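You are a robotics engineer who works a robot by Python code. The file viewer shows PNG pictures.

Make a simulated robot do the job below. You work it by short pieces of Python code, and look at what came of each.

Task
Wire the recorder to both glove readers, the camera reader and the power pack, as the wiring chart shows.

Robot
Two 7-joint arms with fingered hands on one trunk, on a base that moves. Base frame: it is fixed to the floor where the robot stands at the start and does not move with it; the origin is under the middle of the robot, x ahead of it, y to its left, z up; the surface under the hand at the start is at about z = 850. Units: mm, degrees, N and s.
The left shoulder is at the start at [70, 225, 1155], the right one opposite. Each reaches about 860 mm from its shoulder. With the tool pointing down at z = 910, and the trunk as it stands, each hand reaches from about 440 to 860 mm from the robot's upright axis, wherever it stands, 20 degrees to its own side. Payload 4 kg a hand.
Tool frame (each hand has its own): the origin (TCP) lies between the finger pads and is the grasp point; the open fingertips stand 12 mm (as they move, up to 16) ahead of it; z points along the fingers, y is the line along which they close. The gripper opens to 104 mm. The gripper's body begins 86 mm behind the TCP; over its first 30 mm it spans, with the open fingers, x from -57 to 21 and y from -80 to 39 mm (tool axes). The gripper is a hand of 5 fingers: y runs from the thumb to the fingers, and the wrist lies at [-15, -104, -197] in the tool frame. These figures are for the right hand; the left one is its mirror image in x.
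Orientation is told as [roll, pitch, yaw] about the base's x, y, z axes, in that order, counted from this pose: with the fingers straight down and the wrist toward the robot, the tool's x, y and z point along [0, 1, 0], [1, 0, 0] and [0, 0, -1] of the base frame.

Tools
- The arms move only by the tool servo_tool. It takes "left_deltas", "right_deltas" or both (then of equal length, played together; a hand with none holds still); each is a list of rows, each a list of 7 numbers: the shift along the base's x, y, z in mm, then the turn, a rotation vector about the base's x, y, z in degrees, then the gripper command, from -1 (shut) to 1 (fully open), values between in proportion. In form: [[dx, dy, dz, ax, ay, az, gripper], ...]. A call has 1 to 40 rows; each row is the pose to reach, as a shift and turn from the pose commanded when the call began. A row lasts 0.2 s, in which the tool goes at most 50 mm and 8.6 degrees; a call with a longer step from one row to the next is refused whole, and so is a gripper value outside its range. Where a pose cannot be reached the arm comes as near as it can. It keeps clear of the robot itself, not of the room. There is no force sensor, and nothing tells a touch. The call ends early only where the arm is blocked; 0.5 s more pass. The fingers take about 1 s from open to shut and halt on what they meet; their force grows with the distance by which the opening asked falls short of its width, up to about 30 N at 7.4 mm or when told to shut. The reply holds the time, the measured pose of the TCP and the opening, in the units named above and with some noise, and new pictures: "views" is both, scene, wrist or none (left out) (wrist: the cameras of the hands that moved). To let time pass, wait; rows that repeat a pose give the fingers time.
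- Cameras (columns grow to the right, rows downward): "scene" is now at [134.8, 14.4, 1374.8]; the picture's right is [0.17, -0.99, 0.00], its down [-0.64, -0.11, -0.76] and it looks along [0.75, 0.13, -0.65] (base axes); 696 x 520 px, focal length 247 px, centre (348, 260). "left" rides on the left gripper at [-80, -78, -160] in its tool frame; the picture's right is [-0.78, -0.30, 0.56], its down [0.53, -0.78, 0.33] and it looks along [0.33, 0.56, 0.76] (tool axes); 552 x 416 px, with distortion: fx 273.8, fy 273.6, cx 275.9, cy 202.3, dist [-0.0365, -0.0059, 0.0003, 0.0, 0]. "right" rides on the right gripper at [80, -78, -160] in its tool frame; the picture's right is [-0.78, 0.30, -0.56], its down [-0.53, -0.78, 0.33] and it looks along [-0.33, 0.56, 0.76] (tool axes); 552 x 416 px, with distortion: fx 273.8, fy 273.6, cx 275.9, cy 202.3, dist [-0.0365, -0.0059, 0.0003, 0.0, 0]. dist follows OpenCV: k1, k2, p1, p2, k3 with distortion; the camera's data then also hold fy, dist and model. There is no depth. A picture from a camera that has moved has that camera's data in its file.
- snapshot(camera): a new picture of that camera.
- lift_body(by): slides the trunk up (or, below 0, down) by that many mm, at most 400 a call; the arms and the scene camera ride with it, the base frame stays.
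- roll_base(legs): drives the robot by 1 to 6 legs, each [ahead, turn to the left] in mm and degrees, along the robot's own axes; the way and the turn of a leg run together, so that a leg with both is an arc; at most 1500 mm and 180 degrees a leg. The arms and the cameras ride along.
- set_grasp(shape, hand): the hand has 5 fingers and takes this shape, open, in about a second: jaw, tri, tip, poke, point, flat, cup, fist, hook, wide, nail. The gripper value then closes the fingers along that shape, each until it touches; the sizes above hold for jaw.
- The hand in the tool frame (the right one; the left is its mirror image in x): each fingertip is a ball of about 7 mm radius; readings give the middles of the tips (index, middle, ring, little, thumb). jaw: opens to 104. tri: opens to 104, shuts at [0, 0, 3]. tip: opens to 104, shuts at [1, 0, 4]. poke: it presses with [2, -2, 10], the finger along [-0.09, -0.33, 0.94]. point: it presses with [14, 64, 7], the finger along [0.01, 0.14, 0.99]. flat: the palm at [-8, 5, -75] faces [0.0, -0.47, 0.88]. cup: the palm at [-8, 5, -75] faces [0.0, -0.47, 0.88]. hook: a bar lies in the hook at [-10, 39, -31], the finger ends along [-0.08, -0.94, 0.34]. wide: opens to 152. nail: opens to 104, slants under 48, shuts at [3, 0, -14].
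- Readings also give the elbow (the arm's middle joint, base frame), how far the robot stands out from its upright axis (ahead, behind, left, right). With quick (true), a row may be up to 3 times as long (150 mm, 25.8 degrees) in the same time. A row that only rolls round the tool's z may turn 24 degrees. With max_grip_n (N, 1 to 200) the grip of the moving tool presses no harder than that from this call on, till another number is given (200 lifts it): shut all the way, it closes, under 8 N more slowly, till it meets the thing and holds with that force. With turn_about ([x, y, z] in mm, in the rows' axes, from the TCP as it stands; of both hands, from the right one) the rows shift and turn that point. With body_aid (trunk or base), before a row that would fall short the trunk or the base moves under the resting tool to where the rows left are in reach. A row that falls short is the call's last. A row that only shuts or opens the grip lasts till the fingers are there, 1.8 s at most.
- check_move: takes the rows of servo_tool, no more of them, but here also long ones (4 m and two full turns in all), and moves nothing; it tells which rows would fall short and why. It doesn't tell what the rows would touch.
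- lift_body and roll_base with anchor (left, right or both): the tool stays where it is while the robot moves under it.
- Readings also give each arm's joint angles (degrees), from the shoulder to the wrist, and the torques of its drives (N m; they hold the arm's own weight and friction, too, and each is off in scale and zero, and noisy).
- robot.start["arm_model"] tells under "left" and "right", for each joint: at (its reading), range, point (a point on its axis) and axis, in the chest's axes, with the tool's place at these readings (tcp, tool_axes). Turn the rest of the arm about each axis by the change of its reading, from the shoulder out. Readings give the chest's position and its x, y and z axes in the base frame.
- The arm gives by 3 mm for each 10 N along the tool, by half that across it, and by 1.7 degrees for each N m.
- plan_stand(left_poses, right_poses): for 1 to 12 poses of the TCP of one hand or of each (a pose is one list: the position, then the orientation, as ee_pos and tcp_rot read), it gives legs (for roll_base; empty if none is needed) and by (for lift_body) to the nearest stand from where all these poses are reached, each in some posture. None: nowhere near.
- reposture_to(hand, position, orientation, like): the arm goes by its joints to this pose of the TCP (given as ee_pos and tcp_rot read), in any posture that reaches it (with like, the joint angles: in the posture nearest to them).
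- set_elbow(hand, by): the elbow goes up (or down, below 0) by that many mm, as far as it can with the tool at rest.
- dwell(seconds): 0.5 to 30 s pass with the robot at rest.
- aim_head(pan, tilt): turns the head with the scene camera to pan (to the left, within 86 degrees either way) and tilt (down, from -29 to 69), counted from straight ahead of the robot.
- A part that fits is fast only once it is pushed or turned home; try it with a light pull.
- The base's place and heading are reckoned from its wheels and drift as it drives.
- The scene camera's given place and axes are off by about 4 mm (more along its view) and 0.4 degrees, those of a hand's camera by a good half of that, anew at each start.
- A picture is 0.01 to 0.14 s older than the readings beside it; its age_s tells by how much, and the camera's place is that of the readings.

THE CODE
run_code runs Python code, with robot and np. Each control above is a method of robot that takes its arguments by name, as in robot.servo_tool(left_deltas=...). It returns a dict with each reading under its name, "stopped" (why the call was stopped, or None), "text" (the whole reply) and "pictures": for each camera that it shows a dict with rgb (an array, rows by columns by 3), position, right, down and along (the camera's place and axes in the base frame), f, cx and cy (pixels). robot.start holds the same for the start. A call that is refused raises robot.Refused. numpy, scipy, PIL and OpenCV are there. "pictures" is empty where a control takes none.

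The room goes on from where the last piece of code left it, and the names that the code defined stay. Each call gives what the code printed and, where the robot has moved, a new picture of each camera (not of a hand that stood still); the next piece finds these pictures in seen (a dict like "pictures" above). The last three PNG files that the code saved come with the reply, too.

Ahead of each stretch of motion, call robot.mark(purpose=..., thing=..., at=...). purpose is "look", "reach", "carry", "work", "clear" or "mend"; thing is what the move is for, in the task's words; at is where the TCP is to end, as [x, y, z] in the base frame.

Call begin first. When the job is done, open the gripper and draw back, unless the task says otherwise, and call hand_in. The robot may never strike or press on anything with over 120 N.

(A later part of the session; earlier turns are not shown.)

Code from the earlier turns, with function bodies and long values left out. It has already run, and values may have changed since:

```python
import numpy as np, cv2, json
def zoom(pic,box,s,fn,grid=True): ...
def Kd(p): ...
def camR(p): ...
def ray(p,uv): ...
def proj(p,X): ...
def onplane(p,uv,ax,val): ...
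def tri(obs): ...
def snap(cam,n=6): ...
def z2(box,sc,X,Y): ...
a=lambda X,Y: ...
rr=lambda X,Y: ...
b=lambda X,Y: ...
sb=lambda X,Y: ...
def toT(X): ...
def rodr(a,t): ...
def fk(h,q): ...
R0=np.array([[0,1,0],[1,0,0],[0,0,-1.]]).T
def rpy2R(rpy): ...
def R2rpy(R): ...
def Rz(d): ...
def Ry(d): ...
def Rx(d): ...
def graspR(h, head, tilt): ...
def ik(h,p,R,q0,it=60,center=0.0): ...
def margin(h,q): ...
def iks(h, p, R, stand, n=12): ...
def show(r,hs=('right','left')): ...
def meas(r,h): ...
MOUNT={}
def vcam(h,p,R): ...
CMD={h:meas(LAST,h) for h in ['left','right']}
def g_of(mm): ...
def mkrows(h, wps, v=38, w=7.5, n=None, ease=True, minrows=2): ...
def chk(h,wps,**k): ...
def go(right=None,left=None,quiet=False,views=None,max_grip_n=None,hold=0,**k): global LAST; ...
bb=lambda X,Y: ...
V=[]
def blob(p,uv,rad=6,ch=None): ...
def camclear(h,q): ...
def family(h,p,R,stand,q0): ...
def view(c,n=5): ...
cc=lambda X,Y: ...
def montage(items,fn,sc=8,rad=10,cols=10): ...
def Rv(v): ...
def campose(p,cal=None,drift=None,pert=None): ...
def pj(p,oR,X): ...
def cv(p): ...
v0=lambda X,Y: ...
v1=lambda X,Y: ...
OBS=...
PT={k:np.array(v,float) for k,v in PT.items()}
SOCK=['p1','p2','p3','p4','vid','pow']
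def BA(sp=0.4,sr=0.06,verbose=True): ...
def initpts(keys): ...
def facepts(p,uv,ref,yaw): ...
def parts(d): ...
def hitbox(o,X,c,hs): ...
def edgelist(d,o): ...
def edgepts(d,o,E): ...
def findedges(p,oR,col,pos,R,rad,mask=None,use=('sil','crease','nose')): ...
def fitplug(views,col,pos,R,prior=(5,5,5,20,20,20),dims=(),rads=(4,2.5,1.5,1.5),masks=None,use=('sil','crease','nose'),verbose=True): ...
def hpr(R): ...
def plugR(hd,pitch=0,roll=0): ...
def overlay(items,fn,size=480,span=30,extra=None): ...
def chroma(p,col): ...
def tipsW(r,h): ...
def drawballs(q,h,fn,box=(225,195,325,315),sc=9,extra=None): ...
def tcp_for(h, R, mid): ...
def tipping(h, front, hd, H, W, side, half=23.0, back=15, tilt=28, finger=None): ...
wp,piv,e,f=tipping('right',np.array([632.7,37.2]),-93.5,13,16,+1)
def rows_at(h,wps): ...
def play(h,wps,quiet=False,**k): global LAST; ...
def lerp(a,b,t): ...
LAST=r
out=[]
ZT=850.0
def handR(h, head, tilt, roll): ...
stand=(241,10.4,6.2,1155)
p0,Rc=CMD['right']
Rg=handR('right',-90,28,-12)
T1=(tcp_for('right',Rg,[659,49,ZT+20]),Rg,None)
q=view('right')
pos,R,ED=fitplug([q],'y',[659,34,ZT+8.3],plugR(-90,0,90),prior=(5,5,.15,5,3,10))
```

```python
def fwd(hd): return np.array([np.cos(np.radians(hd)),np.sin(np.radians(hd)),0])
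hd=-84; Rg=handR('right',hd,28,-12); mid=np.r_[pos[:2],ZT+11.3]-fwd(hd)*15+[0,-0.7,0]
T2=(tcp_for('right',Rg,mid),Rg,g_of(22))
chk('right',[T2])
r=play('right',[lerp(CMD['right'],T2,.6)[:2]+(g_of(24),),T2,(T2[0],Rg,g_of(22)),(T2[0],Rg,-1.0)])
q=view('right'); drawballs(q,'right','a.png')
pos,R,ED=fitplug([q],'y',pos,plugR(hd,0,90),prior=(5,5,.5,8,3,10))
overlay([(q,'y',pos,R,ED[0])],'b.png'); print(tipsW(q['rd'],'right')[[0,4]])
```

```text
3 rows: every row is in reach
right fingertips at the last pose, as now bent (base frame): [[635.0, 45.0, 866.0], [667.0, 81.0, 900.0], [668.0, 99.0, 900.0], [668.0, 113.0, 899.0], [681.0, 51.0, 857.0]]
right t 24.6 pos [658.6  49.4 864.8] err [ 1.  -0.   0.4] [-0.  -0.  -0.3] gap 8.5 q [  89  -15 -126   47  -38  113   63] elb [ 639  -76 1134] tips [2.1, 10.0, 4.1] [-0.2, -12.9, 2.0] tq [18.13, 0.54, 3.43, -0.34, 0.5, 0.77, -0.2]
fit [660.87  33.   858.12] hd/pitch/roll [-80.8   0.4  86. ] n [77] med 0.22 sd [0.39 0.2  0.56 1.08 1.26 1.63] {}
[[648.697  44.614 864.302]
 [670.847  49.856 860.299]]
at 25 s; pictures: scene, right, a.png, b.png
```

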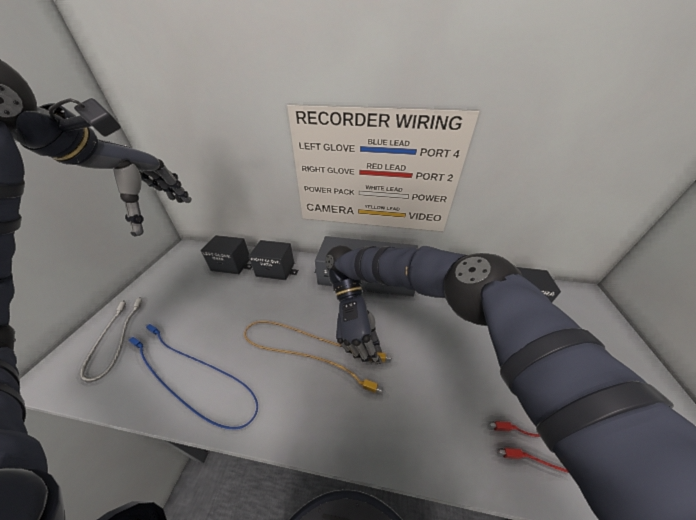

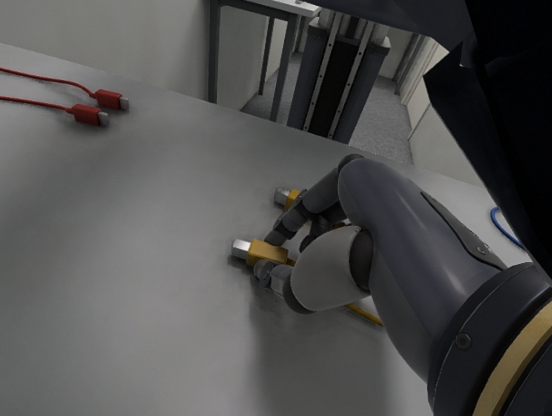

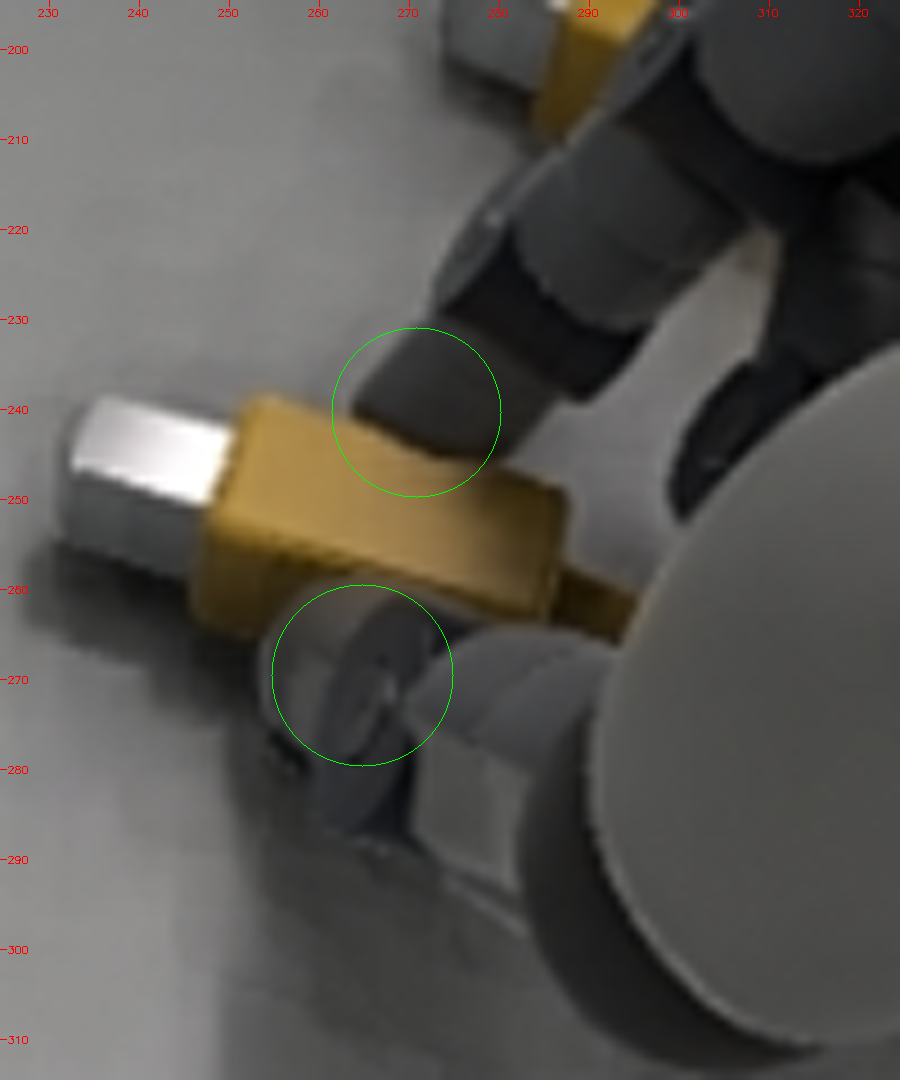

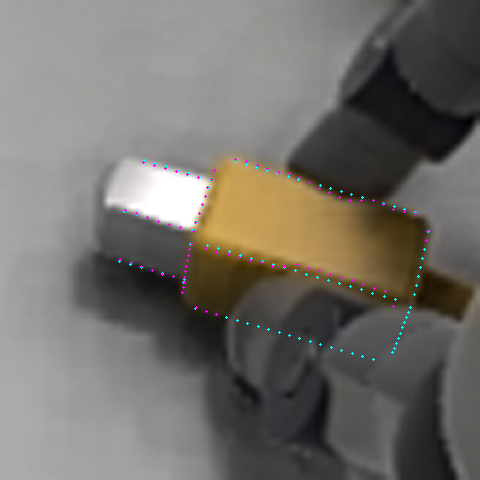

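```python
def thumbmask(q,h,rad=8.5):
    m=np.zeros(q['rgb'].shape[:2],np.uint8); oR=campose(q); p,R=meas(q['rd'],h); tp=np.array(q['rd'][h+'_fingertips'])[4]
    for d,rr in [([0,0,0],rad),([0,-3,-8],rad+1),([0,-7,-18],rad+2),([0,-12,-30],rad+3),([0,-18,-50],rad+10)]:
        X=p+R@(tp+d); u=pj(q,oR,X)[0]; cv2.circle(m,(int(u[0]+.5),int(u[1]+.5)),int(rr*q['f']/((X-oR[0])@oR[1][:,2])+.5),1,-1)
    return m
q=V[-1]
pos,R,ED=fitplug([q],'y',pos,R,prior=(5,5,.4,8,3,10),masks=[thumbmask(q,'right')],rads=(1.5,1.5))
def incam(q,pos,R): o,C=campose(q); return C.T@(pos-o),C.T@R
def fromcam(q,pc): o,C=campose(q); return o+C@pc[0],C@pc[1]
HELD=incam(q,pos,R); GQ=q
def cmd_for(h,cur,des,base=None):
    p0,Rc=base or CMD[h]; D=des[1]@cur[1].T; return des[0]+D@(p0-cur[0]),D@Rc
FY=5.6; nF=fwd(FY); lF=np.array([-nF[1],nF[0],0]); UP=np.array([0,0,1.])
cur=(pos,R)
print('plug in tool',CMD['right'][1].T@(pos-CMD['right'][0]))
P1=cmd_for('right',cur,(pos+[2,0,28],plugR(-78,0,92)))
P2=cmd_for('right',cur,(np.array([720,40,925.]),plugR(-30,0,135)))
P3=cmd_for('right',cur,(PT['vid']-nF*75+UP*22,plugR(FY,0,180)))
print(P3[0],R2rpy(P3[1]),P3[1][:,1])
W=[P+(None,) for P in (P1,P2,P3)]
chk('right',W)
robot.mark(purpose='carry',thing='yellow lead, plug to the recorder VIDEO socket',at=cmd_for('right',cur,(PT['vid'],plugR(FY,0,180)))[0].tolist())
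r=go(right=W); show(r,['right'])
q=view('right'); sc=view('scene')
pos,R=fromcam(q,HELD); print(pos,hpr(R))
overlay([(GQ,'y',*fromcam(GQ,HELD)),(q,'y',pos,R),(sc,'y',pos,R)],'b.png')
zoom(q,(60,100,330,320),5,'a.png')
```

```text
fit [660.84  33.02 858.1 ] hd/pitch/roll [-81.    0.2  85. ] n [67] med 0.18 sd [0.28 0.19 0.39 0.96 1.11 1.6 ] {}
plug in tool [12.005 -2.777 12.948]
[765.859  47.645 909.719] [   5.059   82.386 -107.097] [-0.039 -0.127 -0.991]
19 rows: every row is in reach
right fingertips at the last pose, as now bent (base frame): [[770.0, 50.0, 900.0], [739.0, 4.0, 921.0], [721.0, 3.0, 925.0], [709.0, 2.0, 925.0], [768.0, 51.0, 923.0]]
right t 28.9 pos [766.1  46.9 910.2] err [ 0.2 -0.7  0.5] [0.12 0.3  0.03] gap 7.9 q [  90   44 -112  115 -117   26   23] elb [ 606 -396 1148]
t 28.9 stopped None base [238.4, 7.4, 6.3] chest [241.2, 10.8, 1155.6]
right [766.1, 46.9, 910.2] [2.6, 82.4, -109.5] gap 7.9 q [89.8, 44.5, -111.7, 114.9, -117.1, 26.5, 22.7] elb [605.8, -396.1, 1148.5] 
   tips [[2.1, 10.0, 4.1], [-9.0, -1.1, -59.6], [-25.0, -3.9, -66.6], [-37.5, -5.4, -70.8], [1.1, -12.5, 2.5]] tq [15.52, 0.14, 6.8, 2.72, -0.08, -0.81, -0.16]
[784.673  56.686 910.579] [   5.524    0.143 -179.937]
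at 30 s; pictures: scene, right, b.png, a.png
```

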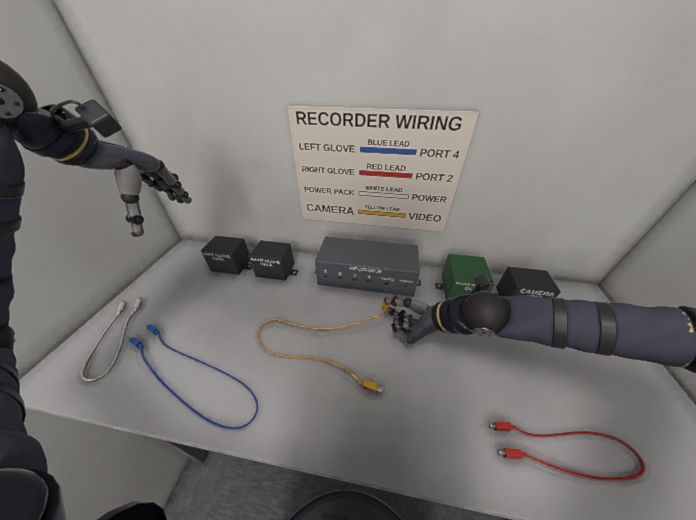

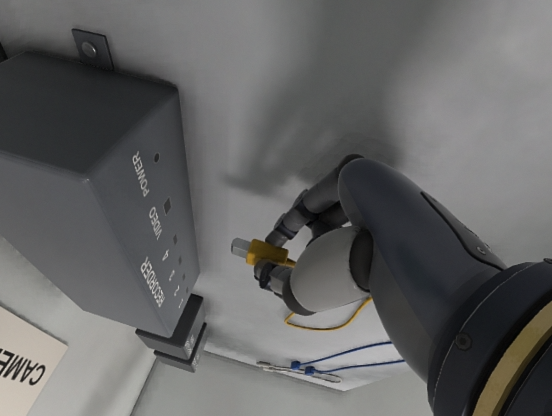

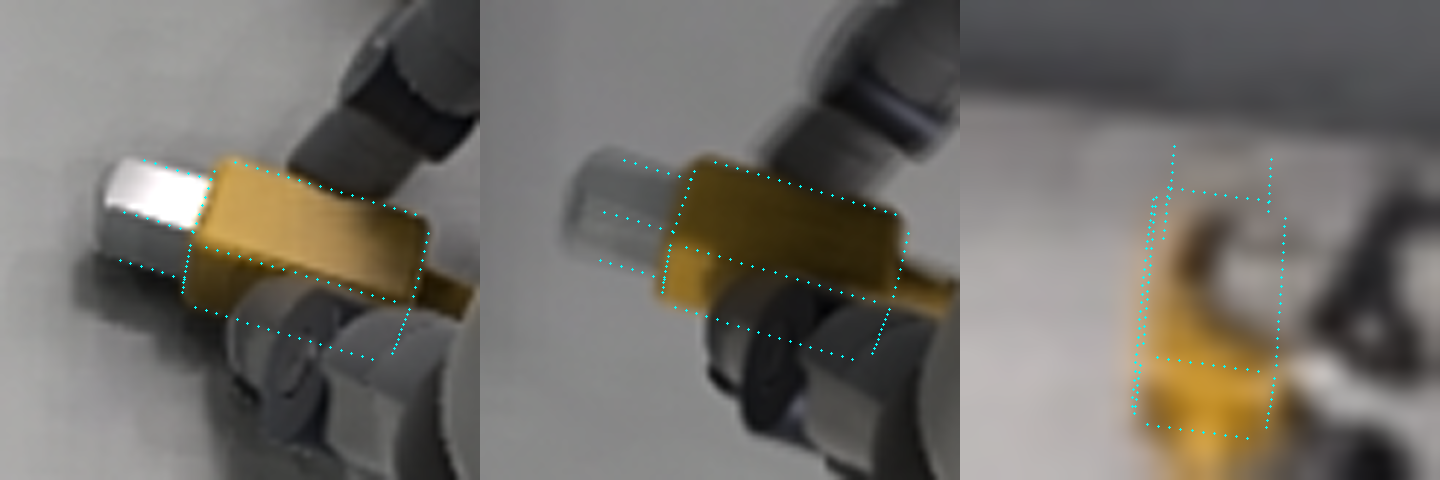

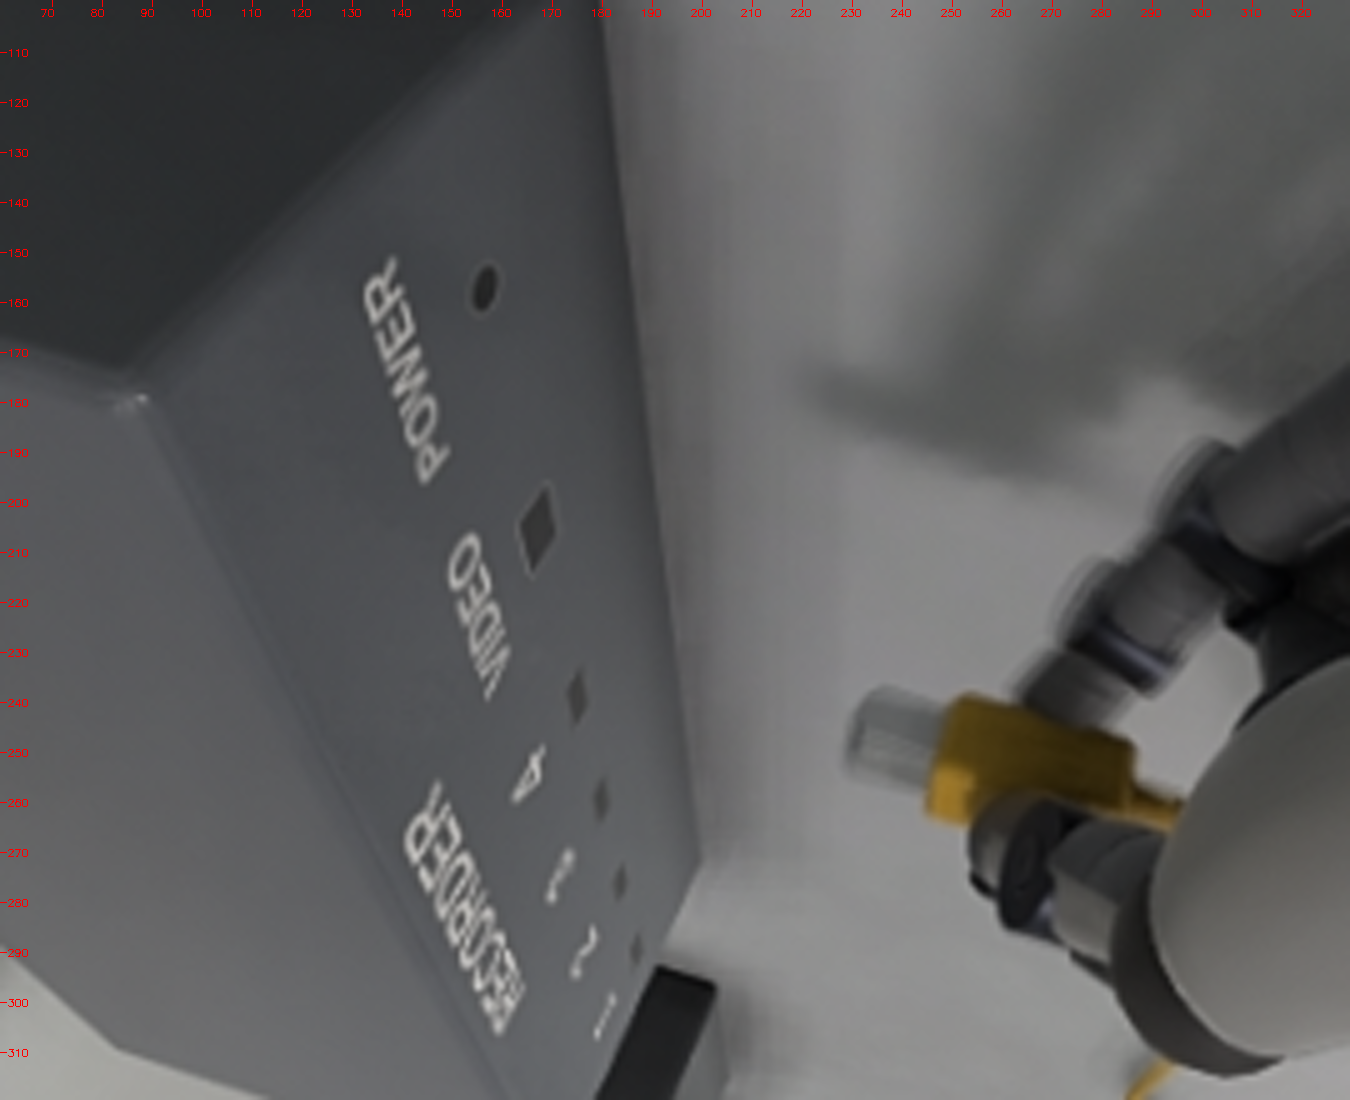

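```python
V.pop();V.pop()
ims=[robot.snapshot(camera='right')['pictures']['right'] for i in range(4)]
for p in ims: print(p['position'],p['age_s'],abs(p['rgb'][200:300,220:320].astype(float)-ims[0]['rgb'][200:300,220:320]).mean())
q=view('right'); sc=view('scene')
first=LAST['pictures'].get('right') if LAST.get('pictures') else None
print(LAST['pictures'].keys())
pos,R=fromcam(q,HELD)
overlay([(GQ,'y',*fromcam(GQ,HELD)),(q,'y',pos,R),(sc,'y',pos,R)],'b.png')
zoom(q,(210,160,370,330),7,'a.png')
zoom(GQ,(210,160,370,330),7,'c.png')
```

```text
[ 785.8 -118.9 1009.5] 0.134 0.0
[ 785.8 -118.9 1009.5] 0.134 3.3841
[ 785.8 -118.9 1009.5] 0.134 1.3951333333333333
[ 785.8 -118.9 1009.5] 0.134 4.853666666666666
dict_keys([])
at 30 s; pictures: b.png, a.png, c.png
```

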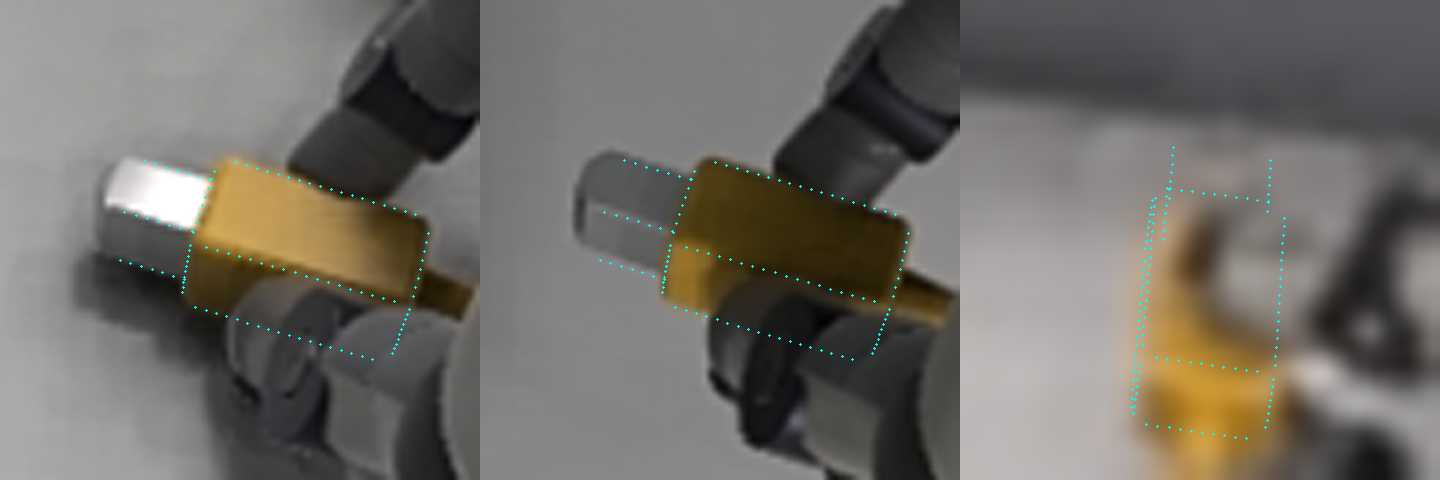

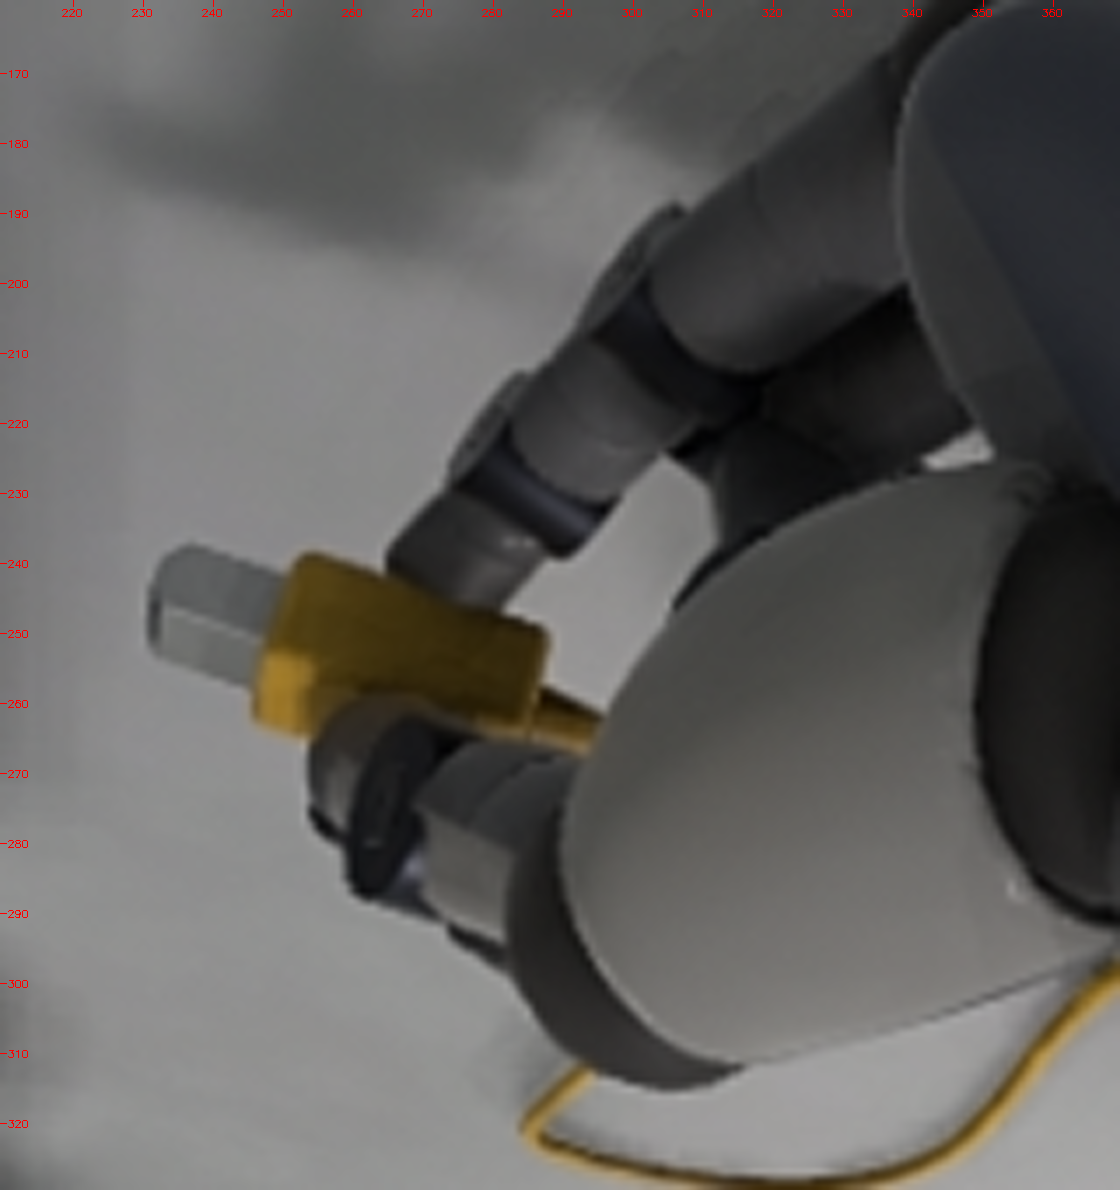

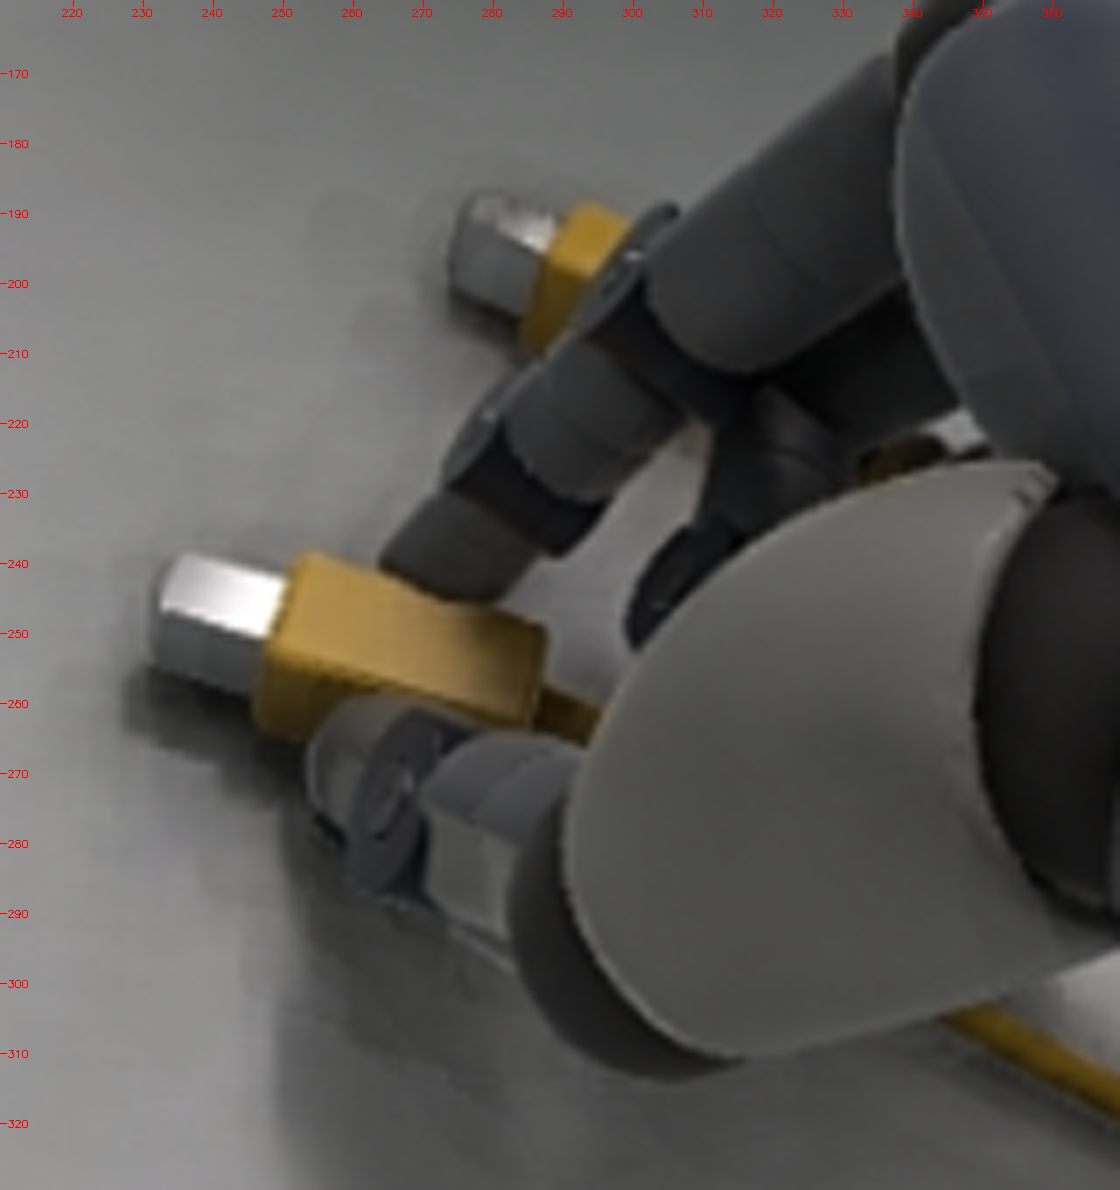

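```python
def addsock(q,names,fn=None,hints=None,radmm=9):
    oR=campose(q); it=[]
    for k in names:
        u=pj(q,oR,PT[k])[0] if not hints or k not in hints else np.array(hints[k],float); dep=(PT[k]-oR[0])@oR[1][:,2]
        rad=int(max(3,(radmm if k not in('pow','PP') else 5.5)*q['f']/dep+.5)); b=blob(q,u,rad); b=blob(q,b,rad)
        OBS[:]=[o for o in OBS if not(o[0] is q and o[1]==k)]
        OBS.append((q,k,b)); it.append((q,b,k)); print(k,'pred',pj(q,oR,PT[k])[0].round(1),'seen',b.round(1))
    if fn: montage(it,fn,rad=12,cols=len(it))
q=V[-2]; QA=q
addsock(q,SOCK,'a.png',hints=dict(pow=(157,157),vid=(167,205),p4=(175,239),p3=(180,259),p2=(184,276),p1=(187,289)))
addsock(V[-1],SOCK)
BA()
```

```text
p1 pred [187.5 287.4] seen [193.8 298.4]
p2 pred [184.4 273.6] seen [183.4 276.3]
p3 pred [180.7 256.9] seen [179.6 259.9]
p4 pred [176.2 235.9] seen [174.7 239. ]
vid pred [168.7 201.5] seen [166.8 205.5]
pow pred [158.3 152.2] seen [156.2 157.4]
p1 pred [325.8 275.8] seen [325.5 275.9]
p2 pred [339.7 277.5] seen [339.5 277.5]
p3 pred [353.8 279.2] seen [353.8 279.3]
p4 pred [368.2 281. ] seen [368.1 281. ]
vid pred [386.4 283.2] seen [386.2 283.3]
pow pred [405.1 285.5] seen [404.9 285.3]
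scene 0 None rms 0.09 max 0.21 pert [-0.06 -0.01  0.01  0.01  0.01 -0.01]
left 0 None rms 0.13 max 0.2 pert [ 0.08  0.06  0.03  0.01 -0.02  0.02]
right 0 None rms 0.11 max 0.21 pert [-0.03 -0.06 -0.15 -0.01  0.02  0.  ]
scene 1 None rms 0.09 max 0.17 pert [ 0.04  0.06 -0.02  0.   -0.    0.02]
right 1 None rms 0.07 max 0.17 pert [ 0.1  -0.15  0.09 -0.04 -0.03 -0.  ]
left 1 None rms 0.09 max 0.13 pert [-0.1   0.03 -0.01 -0.    0.02 -0.  ]
right 1 0 rms 0.12 max 0.31 pert [ 0.19  0.34  0.02  0.04 -0.03  0.01]
right 1 1 rms 0.14 max 0.23 pert [ 0.   -0.1   0.08 -0.01  0.    0.01]
right 1 10 rms 3.1 max 8.22 pert [-0.25 -0.09 -0.05 -0.01  0.01 -0.  ]
scene 1 11 rms 0.08 max 0.17 pert [ 0.03 -0.05  0.   -0.01 -0.01 -0.01]
cost 161.13644831478751 {'scene': array([ 0.338, -0.222,  0.764,  0.097,  0.081,  0.143]), 'left': array([-1.706,  1.206,  0.499, -0.179, -0.261, -0.072]), 'right': array([-0.363, -0.335, -2.846,  0.116, -0.264,  0.043])} {1: array([0., 0., 0.]), 0: array([-4.268, -2.835,  0.146])}
sd {'scene': array([2.292, 2.303, 1.969, 0.18 , 0.179, 0.149]), 'left': array([1.68 , 1.456, 1.865, 0.17 , 0.182, 0.155]), 'right': array([0.668, 0.894, 1.176, 0.113, 0.13 , 0.157])}
CAM [ 894.1 -299.7  891.3] [2.2 2.2 2. ]
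LG [806.8 556.9 891.3] [5.5 4.6 3.1]
PP [ 878.2 -149.8  891.4] [2.3 1.9 2. ]
RG [822.6 407.3 890.2] [3.1 1.6 2.5]
p1 [839.3 232.6 891.3] [0.7 0.8 0.7]
p2 [843.3 192.7 891.3] [0.6 0.8 0.7]
p3 [847.4 153.1 891.3] [0.6 0.7 0.7]
p4 [851.4 113.1 891.3] [0.6 0.7 0.7]
pow [861.5  13.8 891.3] [0.8 0.6 0.7]
vid [856.4  63.5 891.4] [0.7 0.6 0.7]
y1_bl [640.6  64.5 868.3] [0.5 0.5 2.6]
y1_br [628.   65.2 867.6] [0.6 0.5 2.6]
y1_fl [638.5  37.9 869.8] [0.5 0.5 2.6]
y1_fr [626.5  38.4 869.2] [0.6 0.5 2.6]
y2_fl [599.4  40.8 867.5] [0.8 0.5 2.5]
y2_fr [586.3  41.4 867.2] [0.9 0.5 2.5]
face yaw 5.788821255631189
at 30 s; pictures: a.png
```

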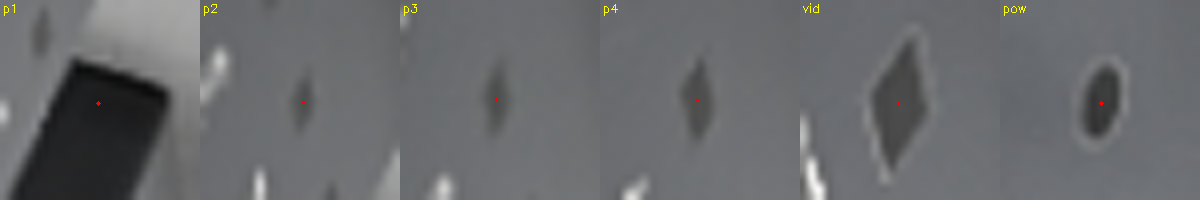

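```python
OBS[:]=[o for o in OBS if not(o[0] is QA and o[1]=='p1')]
BA()
POLY={'left':np.array([(0,255),(100,215),(165,160),(205,147),(225,160),(277,185),(250,205),(250,245),(282,285),(315,310),(330,340),(320,357),(285,345),(245,325),(190,295),(130,365),(110,416),(0,416)],np.float32)}
POLY['right']=POLY['left']*[-1,1]+[552,0]; POLY['right']=POLY['right'].astype(np.float32)
HP=np.array([[6,59,3],[-11,59,4],[-28,60,0],[-43,57,-19],[0,-60,2],[15,60,-45],[-50,55,-50],[15,35,-85],[-50,30,-95],[0,-60,-50],[0,-70,-100],[-50,-60,-110],[80,-78,-160],[-15,-104,-197]],float)
def observer(h,tgt,keep,N=60000,seed=0,top=6,stand=(241,10.4,6.2,1155)):
    rg=np.random.default_rng(seed); sg=1 if h=='left' else -1; out=[]; hp=HP*[-sg,1,1]
    for i in range(N):
        rpy=[-sg*rg.uniform(0,80),rg.uniform(-50,20),-sg*rg.uniform(-20,80)]; R=rpy2R(rpy)
        d=rg.uniform(200,330); az=np.radians(rg.uniform(25,65)); el=np.radians(rg.uniform(15,45))
        c=tgt+d*(np.cos(el)*(-nF*np.cos(az)+sg*lF*np.sin(az))+UP*np.sin(el)); p=c-R@MOUNT[h][0]
        H=hp@R.T+p
        if H[:,2].min()<ZT+45 or ((H-tgt)@nF).max()>-40 or H[-2:,2].min()<ZT+100: continue
        if ((H-tgt)@lF*sg).min()<keep: continue
        C=R@MOUNT[h][1]; cc_=(np.array([tgt,tgt-nF*45])-c)@C
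        if cc_[:,2].min()<50: continue
        uv=cc_[:,:2]/cc_[:,2:]*274+[276,202]
        if uv[:,0].min()<50 or uv[:,0].max()>500 or uv[:,1].min()<40 or uv[:,1].max()>375: continue
        if max(cv2.pointPolygonTest(POLY[h],tuple(map(float,u)),True) for u in uv)>-35: continue
        out.append((d+1.5*np.degrees(el),p,rpy,uv,np.degrees(az),np.degrees(el),d))
    out.sort(key=lambda x:x[0]); res=[]
    for o in out[:top]:
        s_=iks(h,o[1],rpy2R(o[2]),stand,n=6); print(o[1].round(),np.round(o[2]),o[3].round().tolist(),np.round(o[4:]),[(round(m),q.round().astype(int).tolist(),toT(e).round().astype(int).tolist()) for m,q,e in s_[:2]]); res.append(o)
    return res
res=observer('left',PT['vid'],70,top=10)
```

```text
scene 0 None rms 0.09 max 0.26 pert [-0.07  0.    0.01  0.01  0.01 -0.  ]
left 0 None rms 0.12 max 0.2 pert [ 0.08  0.06  0.02  0.01 -0.02  0.02]
right 0 None rms 0.12 max 0.3 pert [-0.02 -0.07 -0.16 -0.01  0.02 -0.  ]
scene 1 None rms 0.09 max 0.17 pert [ 0.05  0.05 -0.01  0.   -0.01  0.01]
right 1 None rms 0.06 max 0.14 pert [ 0.11 -0.1   0.1  -0.03 -0.03 -0.  ]
left 1 None rms 0.09 max 0.11 pert [-0.08  0.01 -0.01 -0.    0.01 -0.01]
right 1 0 rms 0.12 max 0.32 pert [ 0.11  0.31  0.04  0.03 -0.02  0.01]
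right 1 1 rms 0.14 max 0.23 pert [-0.   -0.12  0.08 -0.01  0.    0.01]
right 1 10 rms 0.09 max 0.17 pert [-0.21 -0.08 -0.07  0.    0.01  0.  ]
scene 1 11 rms 0.09 max 0.19 pert [ 0.04 -0.05  0.01 -0.01 -0.01 -0.02]
cost 14.532249563877913 {'scene': array([ 0.218, -0.287,  0.688,  0.097,  0.127,  0.201]), 'left': array([-1.364,  0.817,  0.839, -0.142, -0.262, -0.041]), 'right': array([-0.558, -1.102, -3.161, -0.013, -0.195,  0.073])} {1: array([0., 0., 0.]), 0: array([-4.32 , -2.576,  0.105])}
sd {'scene': array([2.296, 2.305, 1.97 , 0.18 , 0.179, 0.149]), 'left': array([1.624, 1.412, 1.867, 0.167, 0.18 , 0.153]), 'right': array([0.655, 0.891, 1.169, 0.111, 0.126, 0.158])}
CAM [ 893.6 -300.5  891. ] [2.2 2.2 2. ]
LG [807.9 556.7 891.3] [5.5 4.5 3.1]
PP [ 877.8 -150.3  891.4] [2.3 1.9 2. ]
RG [823.2 406.9 890.3] [3.  1.6 2.5]
p1 [839.7 232.2 891.3] [0.6 0.8 0.7]
p2 [843.6 192.4 891.3] [0.6 0.8 0.7]
p3 [847.6 152.8 891.3] [0.6 0.7 0.7]
p4 [851.6 112.8 891.3] [0.6 0.7 0.7]
pow [861.4  13.4 891.3] [0.8 0.6 0.7]
vid [856.5  63.1 891.3] [0.7 0.6 0.7]
y1_bl [640.5  64.4 868.6] [0.5 0.5 2.6]
y1_br [627.9  65.2 867.9] [0.6 0.5 2.6]
y1_fl [638.4  37.8 870.1] [0.5 0.5 2.7]
y1_fr [626.4  38.4 869.4] [0.6 0.5 2.6]
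y2_fl [599.2  40.8 867.7] [0.8 0.5 2.5]
y2_fr [586.1  41.4 867.3] [0.9 0.5 2.5]
face yaw 5.6795731377018965
[732. 230. 912.] [-9. -2.  6.] [[435.0, 56.0], [472.0, 83.0]] [ 32.  40. 293.] [(20, [83, 57, -92, 124, -134, 66, -100], [506, 475, 1129]), (20, [71, 56, -78, 124, 45, -71, 74], [500, 473, 1093])]
[742. 168. 913.] [-20.  -4.   0.] [[350.0, 123.0], [377.0, 149.0]] [ 27.  41. 293.] [(22, [45, 45, -50, 122, 42, -71, 62], [491, 435, 993])]
[735. 225. 910.] [-18.   2.  13.] [[454.0, 89.0], [484.0, 126.0]] [ 38.  42. 295.] [(21, [57, 55, -62, 123, -134, 73, -103], [485, 470, 1050]), (21, [50, 52, -54, 123, 45, -76, 74], [481, 463, 1028])]
[726. 153. 912.] [-21.   4.  -4.] [[315.0, 105.0], [341.0, 132.0]] [ 26.  44. 293.] [(25, [70, 50, -77, 119, -122, 61, -111], [523, 452, 1081]), (25, [54, 46, -58, 119, 54, -71, 62], [512, 436, 1022])]
[742. 182. 919.] [-25.  -4.  15.] [[401.0, 142.0], [422.0, 175.0]] [ 29.  42. 296.] [(18, [75, 54, -87, 126, -144, 62, -81], [510, 468, 1101]), (18, [42, 46, -49, 126, 33, -76, 79], [482, 437, 986])]
[718. 156. 906.] [-18.   2. -23.] [[261.0, 106.0], [292.0, 121.0]] [ 29.  39. 305.] [(29, [73, 52, -81, 115, -109, 52, -138], [519, 459, 1093]), (29, [57, 49, -61, 115, 67, -63, 37], [509, 446, 1037])]
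[748. 139. 925.] [-56. -20.  15.] [[321.0, 217.0], [337.0, 242.0]] [ 32.  28. 322.] [(21, [2, 15, -10, 123, 38, -45, 36], [338, 293, 836]), (21, [20, 48, -43, 123, 7, -29, 95], [403, 445, 942])]
[728. 130. 919.] [-35.   0.   9.] [[324.0, 145.0], [339.0, 176.0]] [ 26.  42. 302.] [(19, [52, 49, -63, 125, -140, 60, -92], [494, 449, 1021]), (19, [59, 51, -71, 125, 39, -57, 93], [502, 456, 1045])]
[743. 165. 915.] [-39.  -8.  11.] [[359.0, 168.0], [378.0, 197.0]] [ 34.  37. 311.] [(19, [21, 39, -29, 125, 35, -61, 64], [422, 411, 917]), (18, [29, 47, -40, 125, -146, 55, -106], [436, 444, 959])]
[717. 195. 911.] [ -1.   7. -30.] [[255.0, 68.0], [290.0, 73.0]] [ 28.  37. 311.] [(28, [67, 49, -69, 116, 65, -73, 29], [526, 446, 1072]), (5, [-57, 142, 41, 116, 81, -31, 44], [543, 403, 1288])]
at 30 s; pictures: none, as the robot has not moved
```

```python
CMD['left']=meas(LAST,'left')
OL=(np.array([735,212,928.]),rpy2R([-20,0,8]),None)
print(proj(vcam('left',OL[0],OL[1]),[PT['vid'],pos,PT['p4'],PT['p2']]))
chk('left',[OL])
robot.mark(purpose='look',thing='yellow plug and the recorder VIDEO socket',at=OL[0].tolist())
r=go(left=[OL]); show(r)
ql=view('left'); qr=view('right'); sc=view('scene')
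zoom(ql,(330,60,530,240),7,'a.png')
```

```text
[[410.005 113.711]
 [460.277 151.826]
 [362.595 131.981]
 [287.826 161.006]]
11 rows: every row is in reach
left fingertips at the last pose, as now bent (base frame): [[793.0, 213.0, 927.0], [792.0, 229.0, 920.0], [790.0, 246.0, 918.0], [784.0, 266.0, 931.0], [676.0, 203.0, 925.0]]
left t 32.7 pos [734.5 212.8 925.3] err [-0.5  0.8 -2.7] [ 0.38  0.15 -0.1 ] gap 103.7 q [ 36  42 -33 124  43 -84  59] elb [423 472 965]
t 32.7 stopped None base [238.4, 7.4, 6.3] chest [241.1, 9.9, 1154.8]
right [765.9, 46.9, 910.1] [2.2, 82.2, -109.7] gap 10.6 q [90.0, 44.5, -111.6, 115.1, -116.8, 26.8, 22.8] elb [605.5, -395.8, 1147.6] 
   tips [[1.5, 9.3, 3.1], [-7.9, -1.5, -58.4], [-25.3, -3.9, -65.1], [-37.5, -5.4, -70.8], [2.6, -12.7, 2.0]] tq [15.41, 0.84, 6.75, 2.46, -0.09, -0.86, -0.19]
left [734.5, 212.8, 925.3] [-19.6, 0.1, 7.9] gap 103.7 q [36.1, 42.4, -33.2, 123.6, 42.7, -83.5, 58.7] elb [423.1, 471.6, 964.9] 
   tips [[-6.1, 58.1, 3.1], [11.7, 59.1, 4.3], [27.5, 59.8, -0.3], [42.9, 57.0, -18.6], [-0.1, -59.5, 1.7]] tq [13.04, 3.48, 5.74, 2.54, -0.34, 0.81, -0.08]
at 33 s; pictures: scene, left, a.png
```

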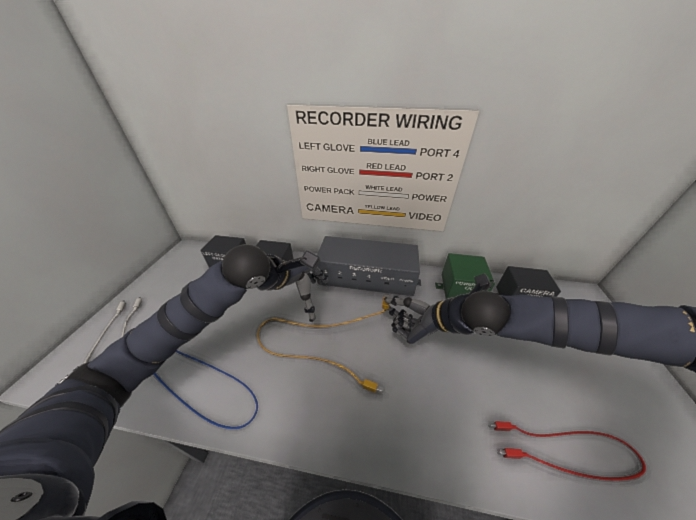

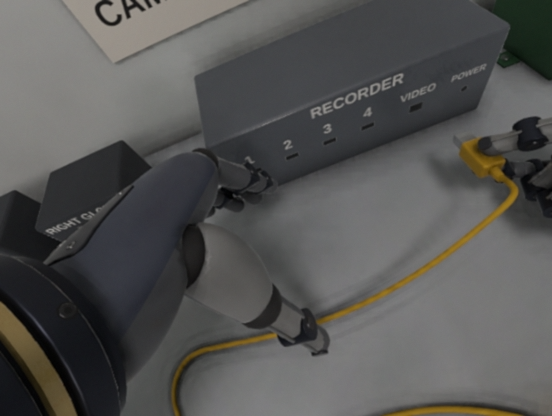

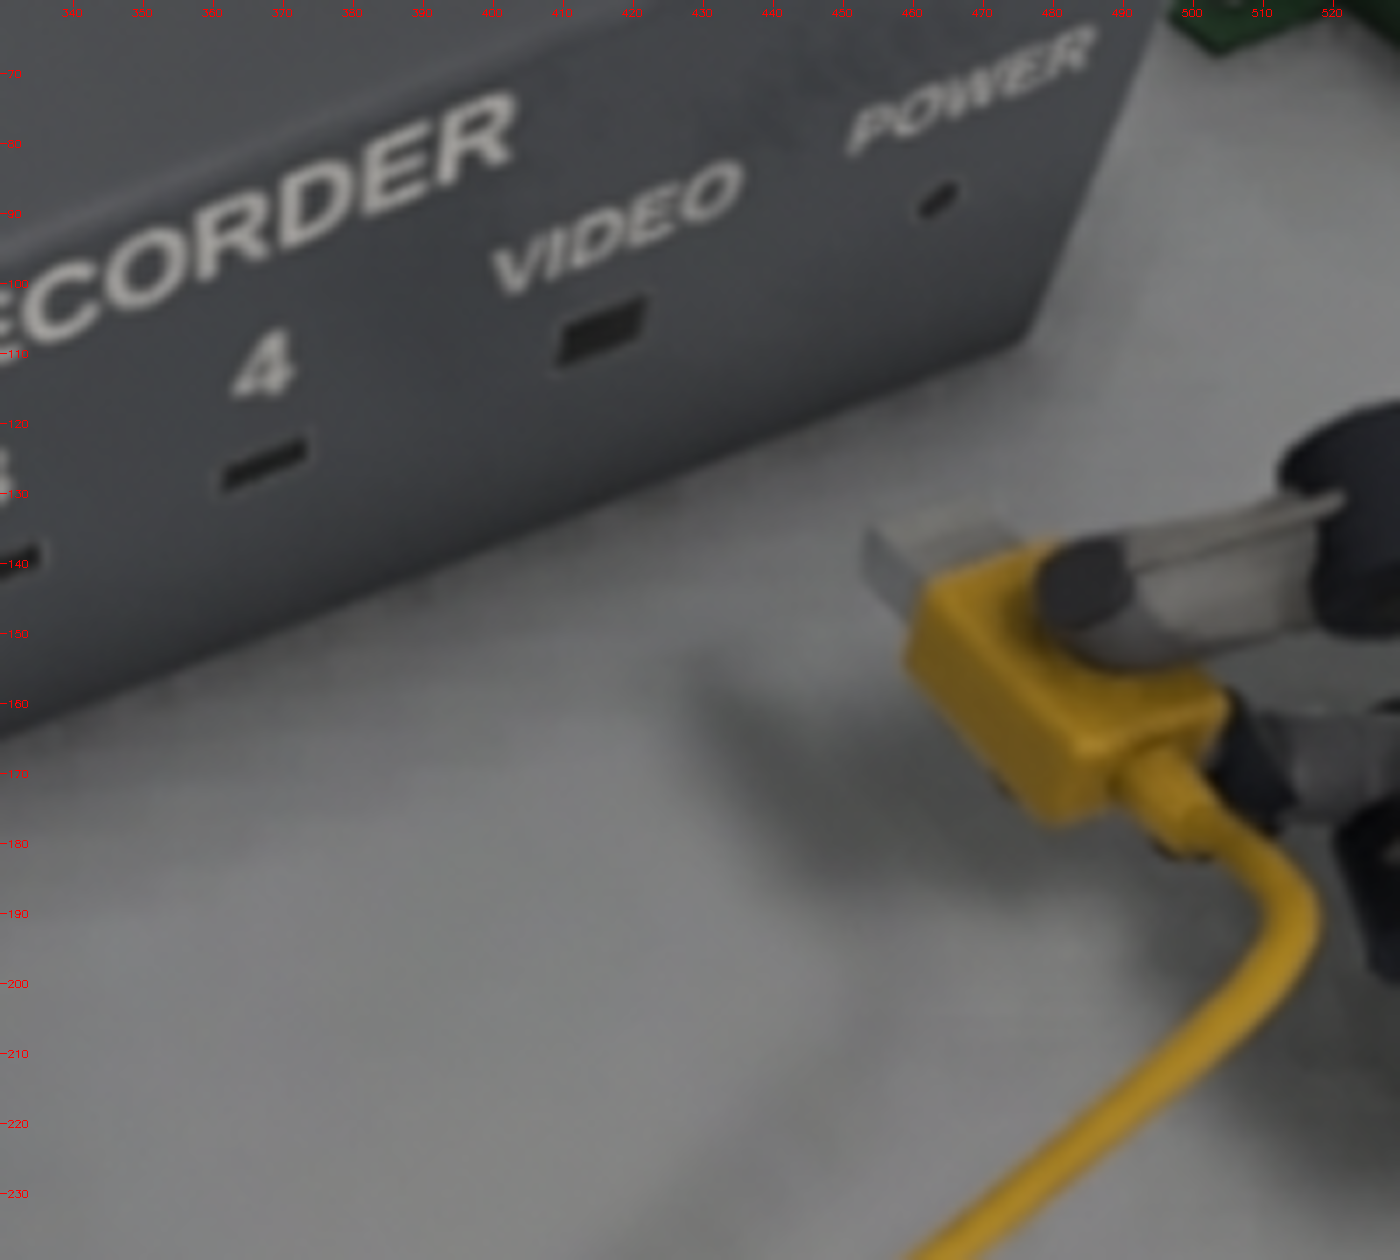

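```python
addsock(ql,['p2','p3','p4','vid','pow'],'c.png',hints=dict(p2=(292,157),p3=(330,142),p4=(368,126),vid=(416,107),pow=(464,88)))
addsock(qr,['p2','p3','p4','vid','pow'])
BA()
d=PT['p1']-PT['pow']; FY=np.degrees(np.arctan2(-d[0],d[1])); nF=fwd(FY); lF=np.array([-nF[1],nF[0],0])
ll=lambda X,Y:z2((330,60),7,X,Y)
for uv in [ll(0,741),ll(500,543),ll(1000,352)]: print('bottom',facepts(ql,uv,PT['vid'],FY))
for uv in [z2((60,100),5,620,150),z2((60,100),5,690,750)]: print('bottom R',facepts(QA,uv,PT['vid'],FY))
def rel(k,pos,R):
    F=np.array([nF,lF,UP]).T; o=F.T@(pos-PT[k]); tip=F.T@(pos+R[:,0]*11-PT[k]); a=hpr(F.T@R); a[2]=(a[2]+90)%180-90
    print('front',o.round(2),'tip',tip.round(2),'yaw/pitch/roll',a.round(1)); return o,tip,a
pos,R=fromcam(qr,HELD)
for it in range(2):
    pos,R,ED=fitplug([qr,ql],'y',pos,R,prior=(4,4,4,8,8,8),masks=[thumbmask(qr,'right'),None],dims=('L','W','H','w','h') if it else ())
rel('vid',pos,R)
overlay([(qr,'y',pos,R,ED[0]),(ql,'y',pos,R,ED[1]),(sc,'y',pos,R)],'b.png')
print('in cam',incam(qr,pos,R)[0],HELD[0])
```

```text
p2 pred [292.  156.2] seen [291.8 155.9]
p3 pred [329.5 141.4] seen [329.2 141. ]
p4 pred [367.9 126.2] seen [367.3 125.9]
vid pred [416.1 107.2] seen [415.2 107. ]
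pow pred [464.4  88.4] seen [463.6  88.2]
p2 pred [183.6 276.3] seen [183.4 276.4]
p3 pred [179.8 259.9] seen [179.6 260.3]
p4 pred [175.  239.3] seen [174.7 239.2]
vid pred [167.3 205.6] seen [166.8 205.5]
pow pred [156.6 157.4] seen [156.2 157.5]
scene 0 None rms 0.1 max 0.26 pert [-0.08  0.    0.01  0.01  0.01 -0.  ]
left 0 None rms 0.12 max 0.21 pert [ 0.07  0.03 -0.    0.01 -0.01  0.01]
right 0 None rms 0.12 max 0.29 pert [-0.01 -0.05 -0.16 -0.    0.02  0.  ]
scene 1 None rms 0.09 max 0.17 pert [ 0.05  0.05 -0.02  0.   -0.01  0.01]
right 1 None rms 0.06 max 0.16 pert [ 0.11 -0.12  0.1  -0.03 -0.03 -0.  ]
left 1 None rms 0.08 max 0.12 pert [-0.    0.07  0.01  0.01 -0.    0.01]
right 1 0 rms 0.12 max 0.33 pert [ 0.15  0.33  0.02  0.04 -0.02  0.01]
right 1 1 rms 0.14 max 0.23 pert [ 0.01 -0.1   0.08 -0.01  0.    0.01]
right 1 10 rms 0.08 max 0.16 pert [-0.12 -0.11 -0.01  0.    0.01  0.01]
scene 1 11 rms 0.09 max 0.19 pert [ 0.04 -0.05  0.01 -0.01 -0.01 -0.01]
left 1 12 rms 0.07 max 0.14 pert [-0.11 -0.05  0.02 -0.    0.01 -0.01]
right 1 13 rms 0.13 max 0.29 pert [-0.1   0.01 -0.05 -0.01  0.01  0.  ]
cost 17.69109524777852 {'scene': array([ 0.276, -0.273,  0.668,  0.1  ,  0.114,  0.166]), 'left': array([-0.964,  1.162, -0.366, -0.179, -0.357, -0.078]), 'right': array([-0.593, -1.127, -3.171,  0.015, -0.189,  0.037])} {1: array([0., 0., 0.]), 0: array([-4.335, -2.733,  0.113])}
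sd {'scene': array([2.264, 2.295, 1.843, 0.179, 0.178, 0.135]), 'left': array([1.031, 0.946, 1.175, 0.155, 0.155, 0.104]), 'right': array([0.598, 0.829, 1.01 , 0.099, 0.113, 0.138])}
CAM [ 894.1 -300.5  891.1] [2.1 2.2 1.9]
LG [807.6 556.8 891.2] [5.4 4.5 3.1]
PP [ 878.2 -150.3  891.4] [2.2 1.8 2. ]
RG [823.4 407.4 889.9] [3.  1.5 2.5]
p1 [839.7 232.3 891.2] [0.5 0.7 0.6]
p2 [843.7 192.5 891.2] [0.5 0.7 0.6]
p3 [847.7 152.8 891.3] [0.5 0.6 0.6]
p4 [851.7 112.9 891.2] [0.5 0.6 0.6]
pow [861.7  13.4 891.3] [0.7 0.5 0.6]
vid [856.7  63.3 891.2] [0.6 0.5 0.6]
y1_bl [640.6  64.4 869.1] [0.5 0.5 2.4]
y1_br [628.   65.2 868.4] [0.6 0.5 2.4]
y1_fl [638.4  37.8 870.6] [0.5 0.5 2.5]
y1_fr [626.5  38.4 869.9] [0.6 0.5 2.4]
y2_fl [599.4  40.8 868.2] [0.8 0.5 2.3]
y2_fr [586.3  41.4 867.8] [0.9 0.5 2.3]
face yaw 5.732956031897213
bottom [  0.     93.858 -38.1  ]
bottom [ -0.     10.696 -37.391]
bottom [  0.    -71.954 -38.134]
bottom R [ -0.    -46.057 -39.237]
bottom R [ -0.    133.861 -39.517]
fit [784.75  55.02 908.77] hd/pitch/roll [  2.9   4.1 177.7] n [68, 86] med 0.26 sd [0.11 0.1  0.09 0.85 0.47 0.43] {}
fit [784.93  55.03 908.8 ] hd/pitch/roll [  3.1   4.3 179.3] n [70, 88] med 0.21 sd [0.11 0.12 0.11 0.7  0.41 0.38 0.21 0.25 0.19 0.34 0.25] {'L': np.float64(27.8), 'W': np.float64(16.73), 'H': np.float64(12.2), 'w': np.float64(11.94), 'h': np.float64(7.58)}
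front [-72.23  -1.01  17.55] tip [-61.28  -1.51  16.73] yaw/pitch/roll [-2.6  4.3 -0.7]
in cam [-20.222  34.27  200.362] [-19.905  35.423 199.064]
at 33 s; pictures: c.png, b.png
```

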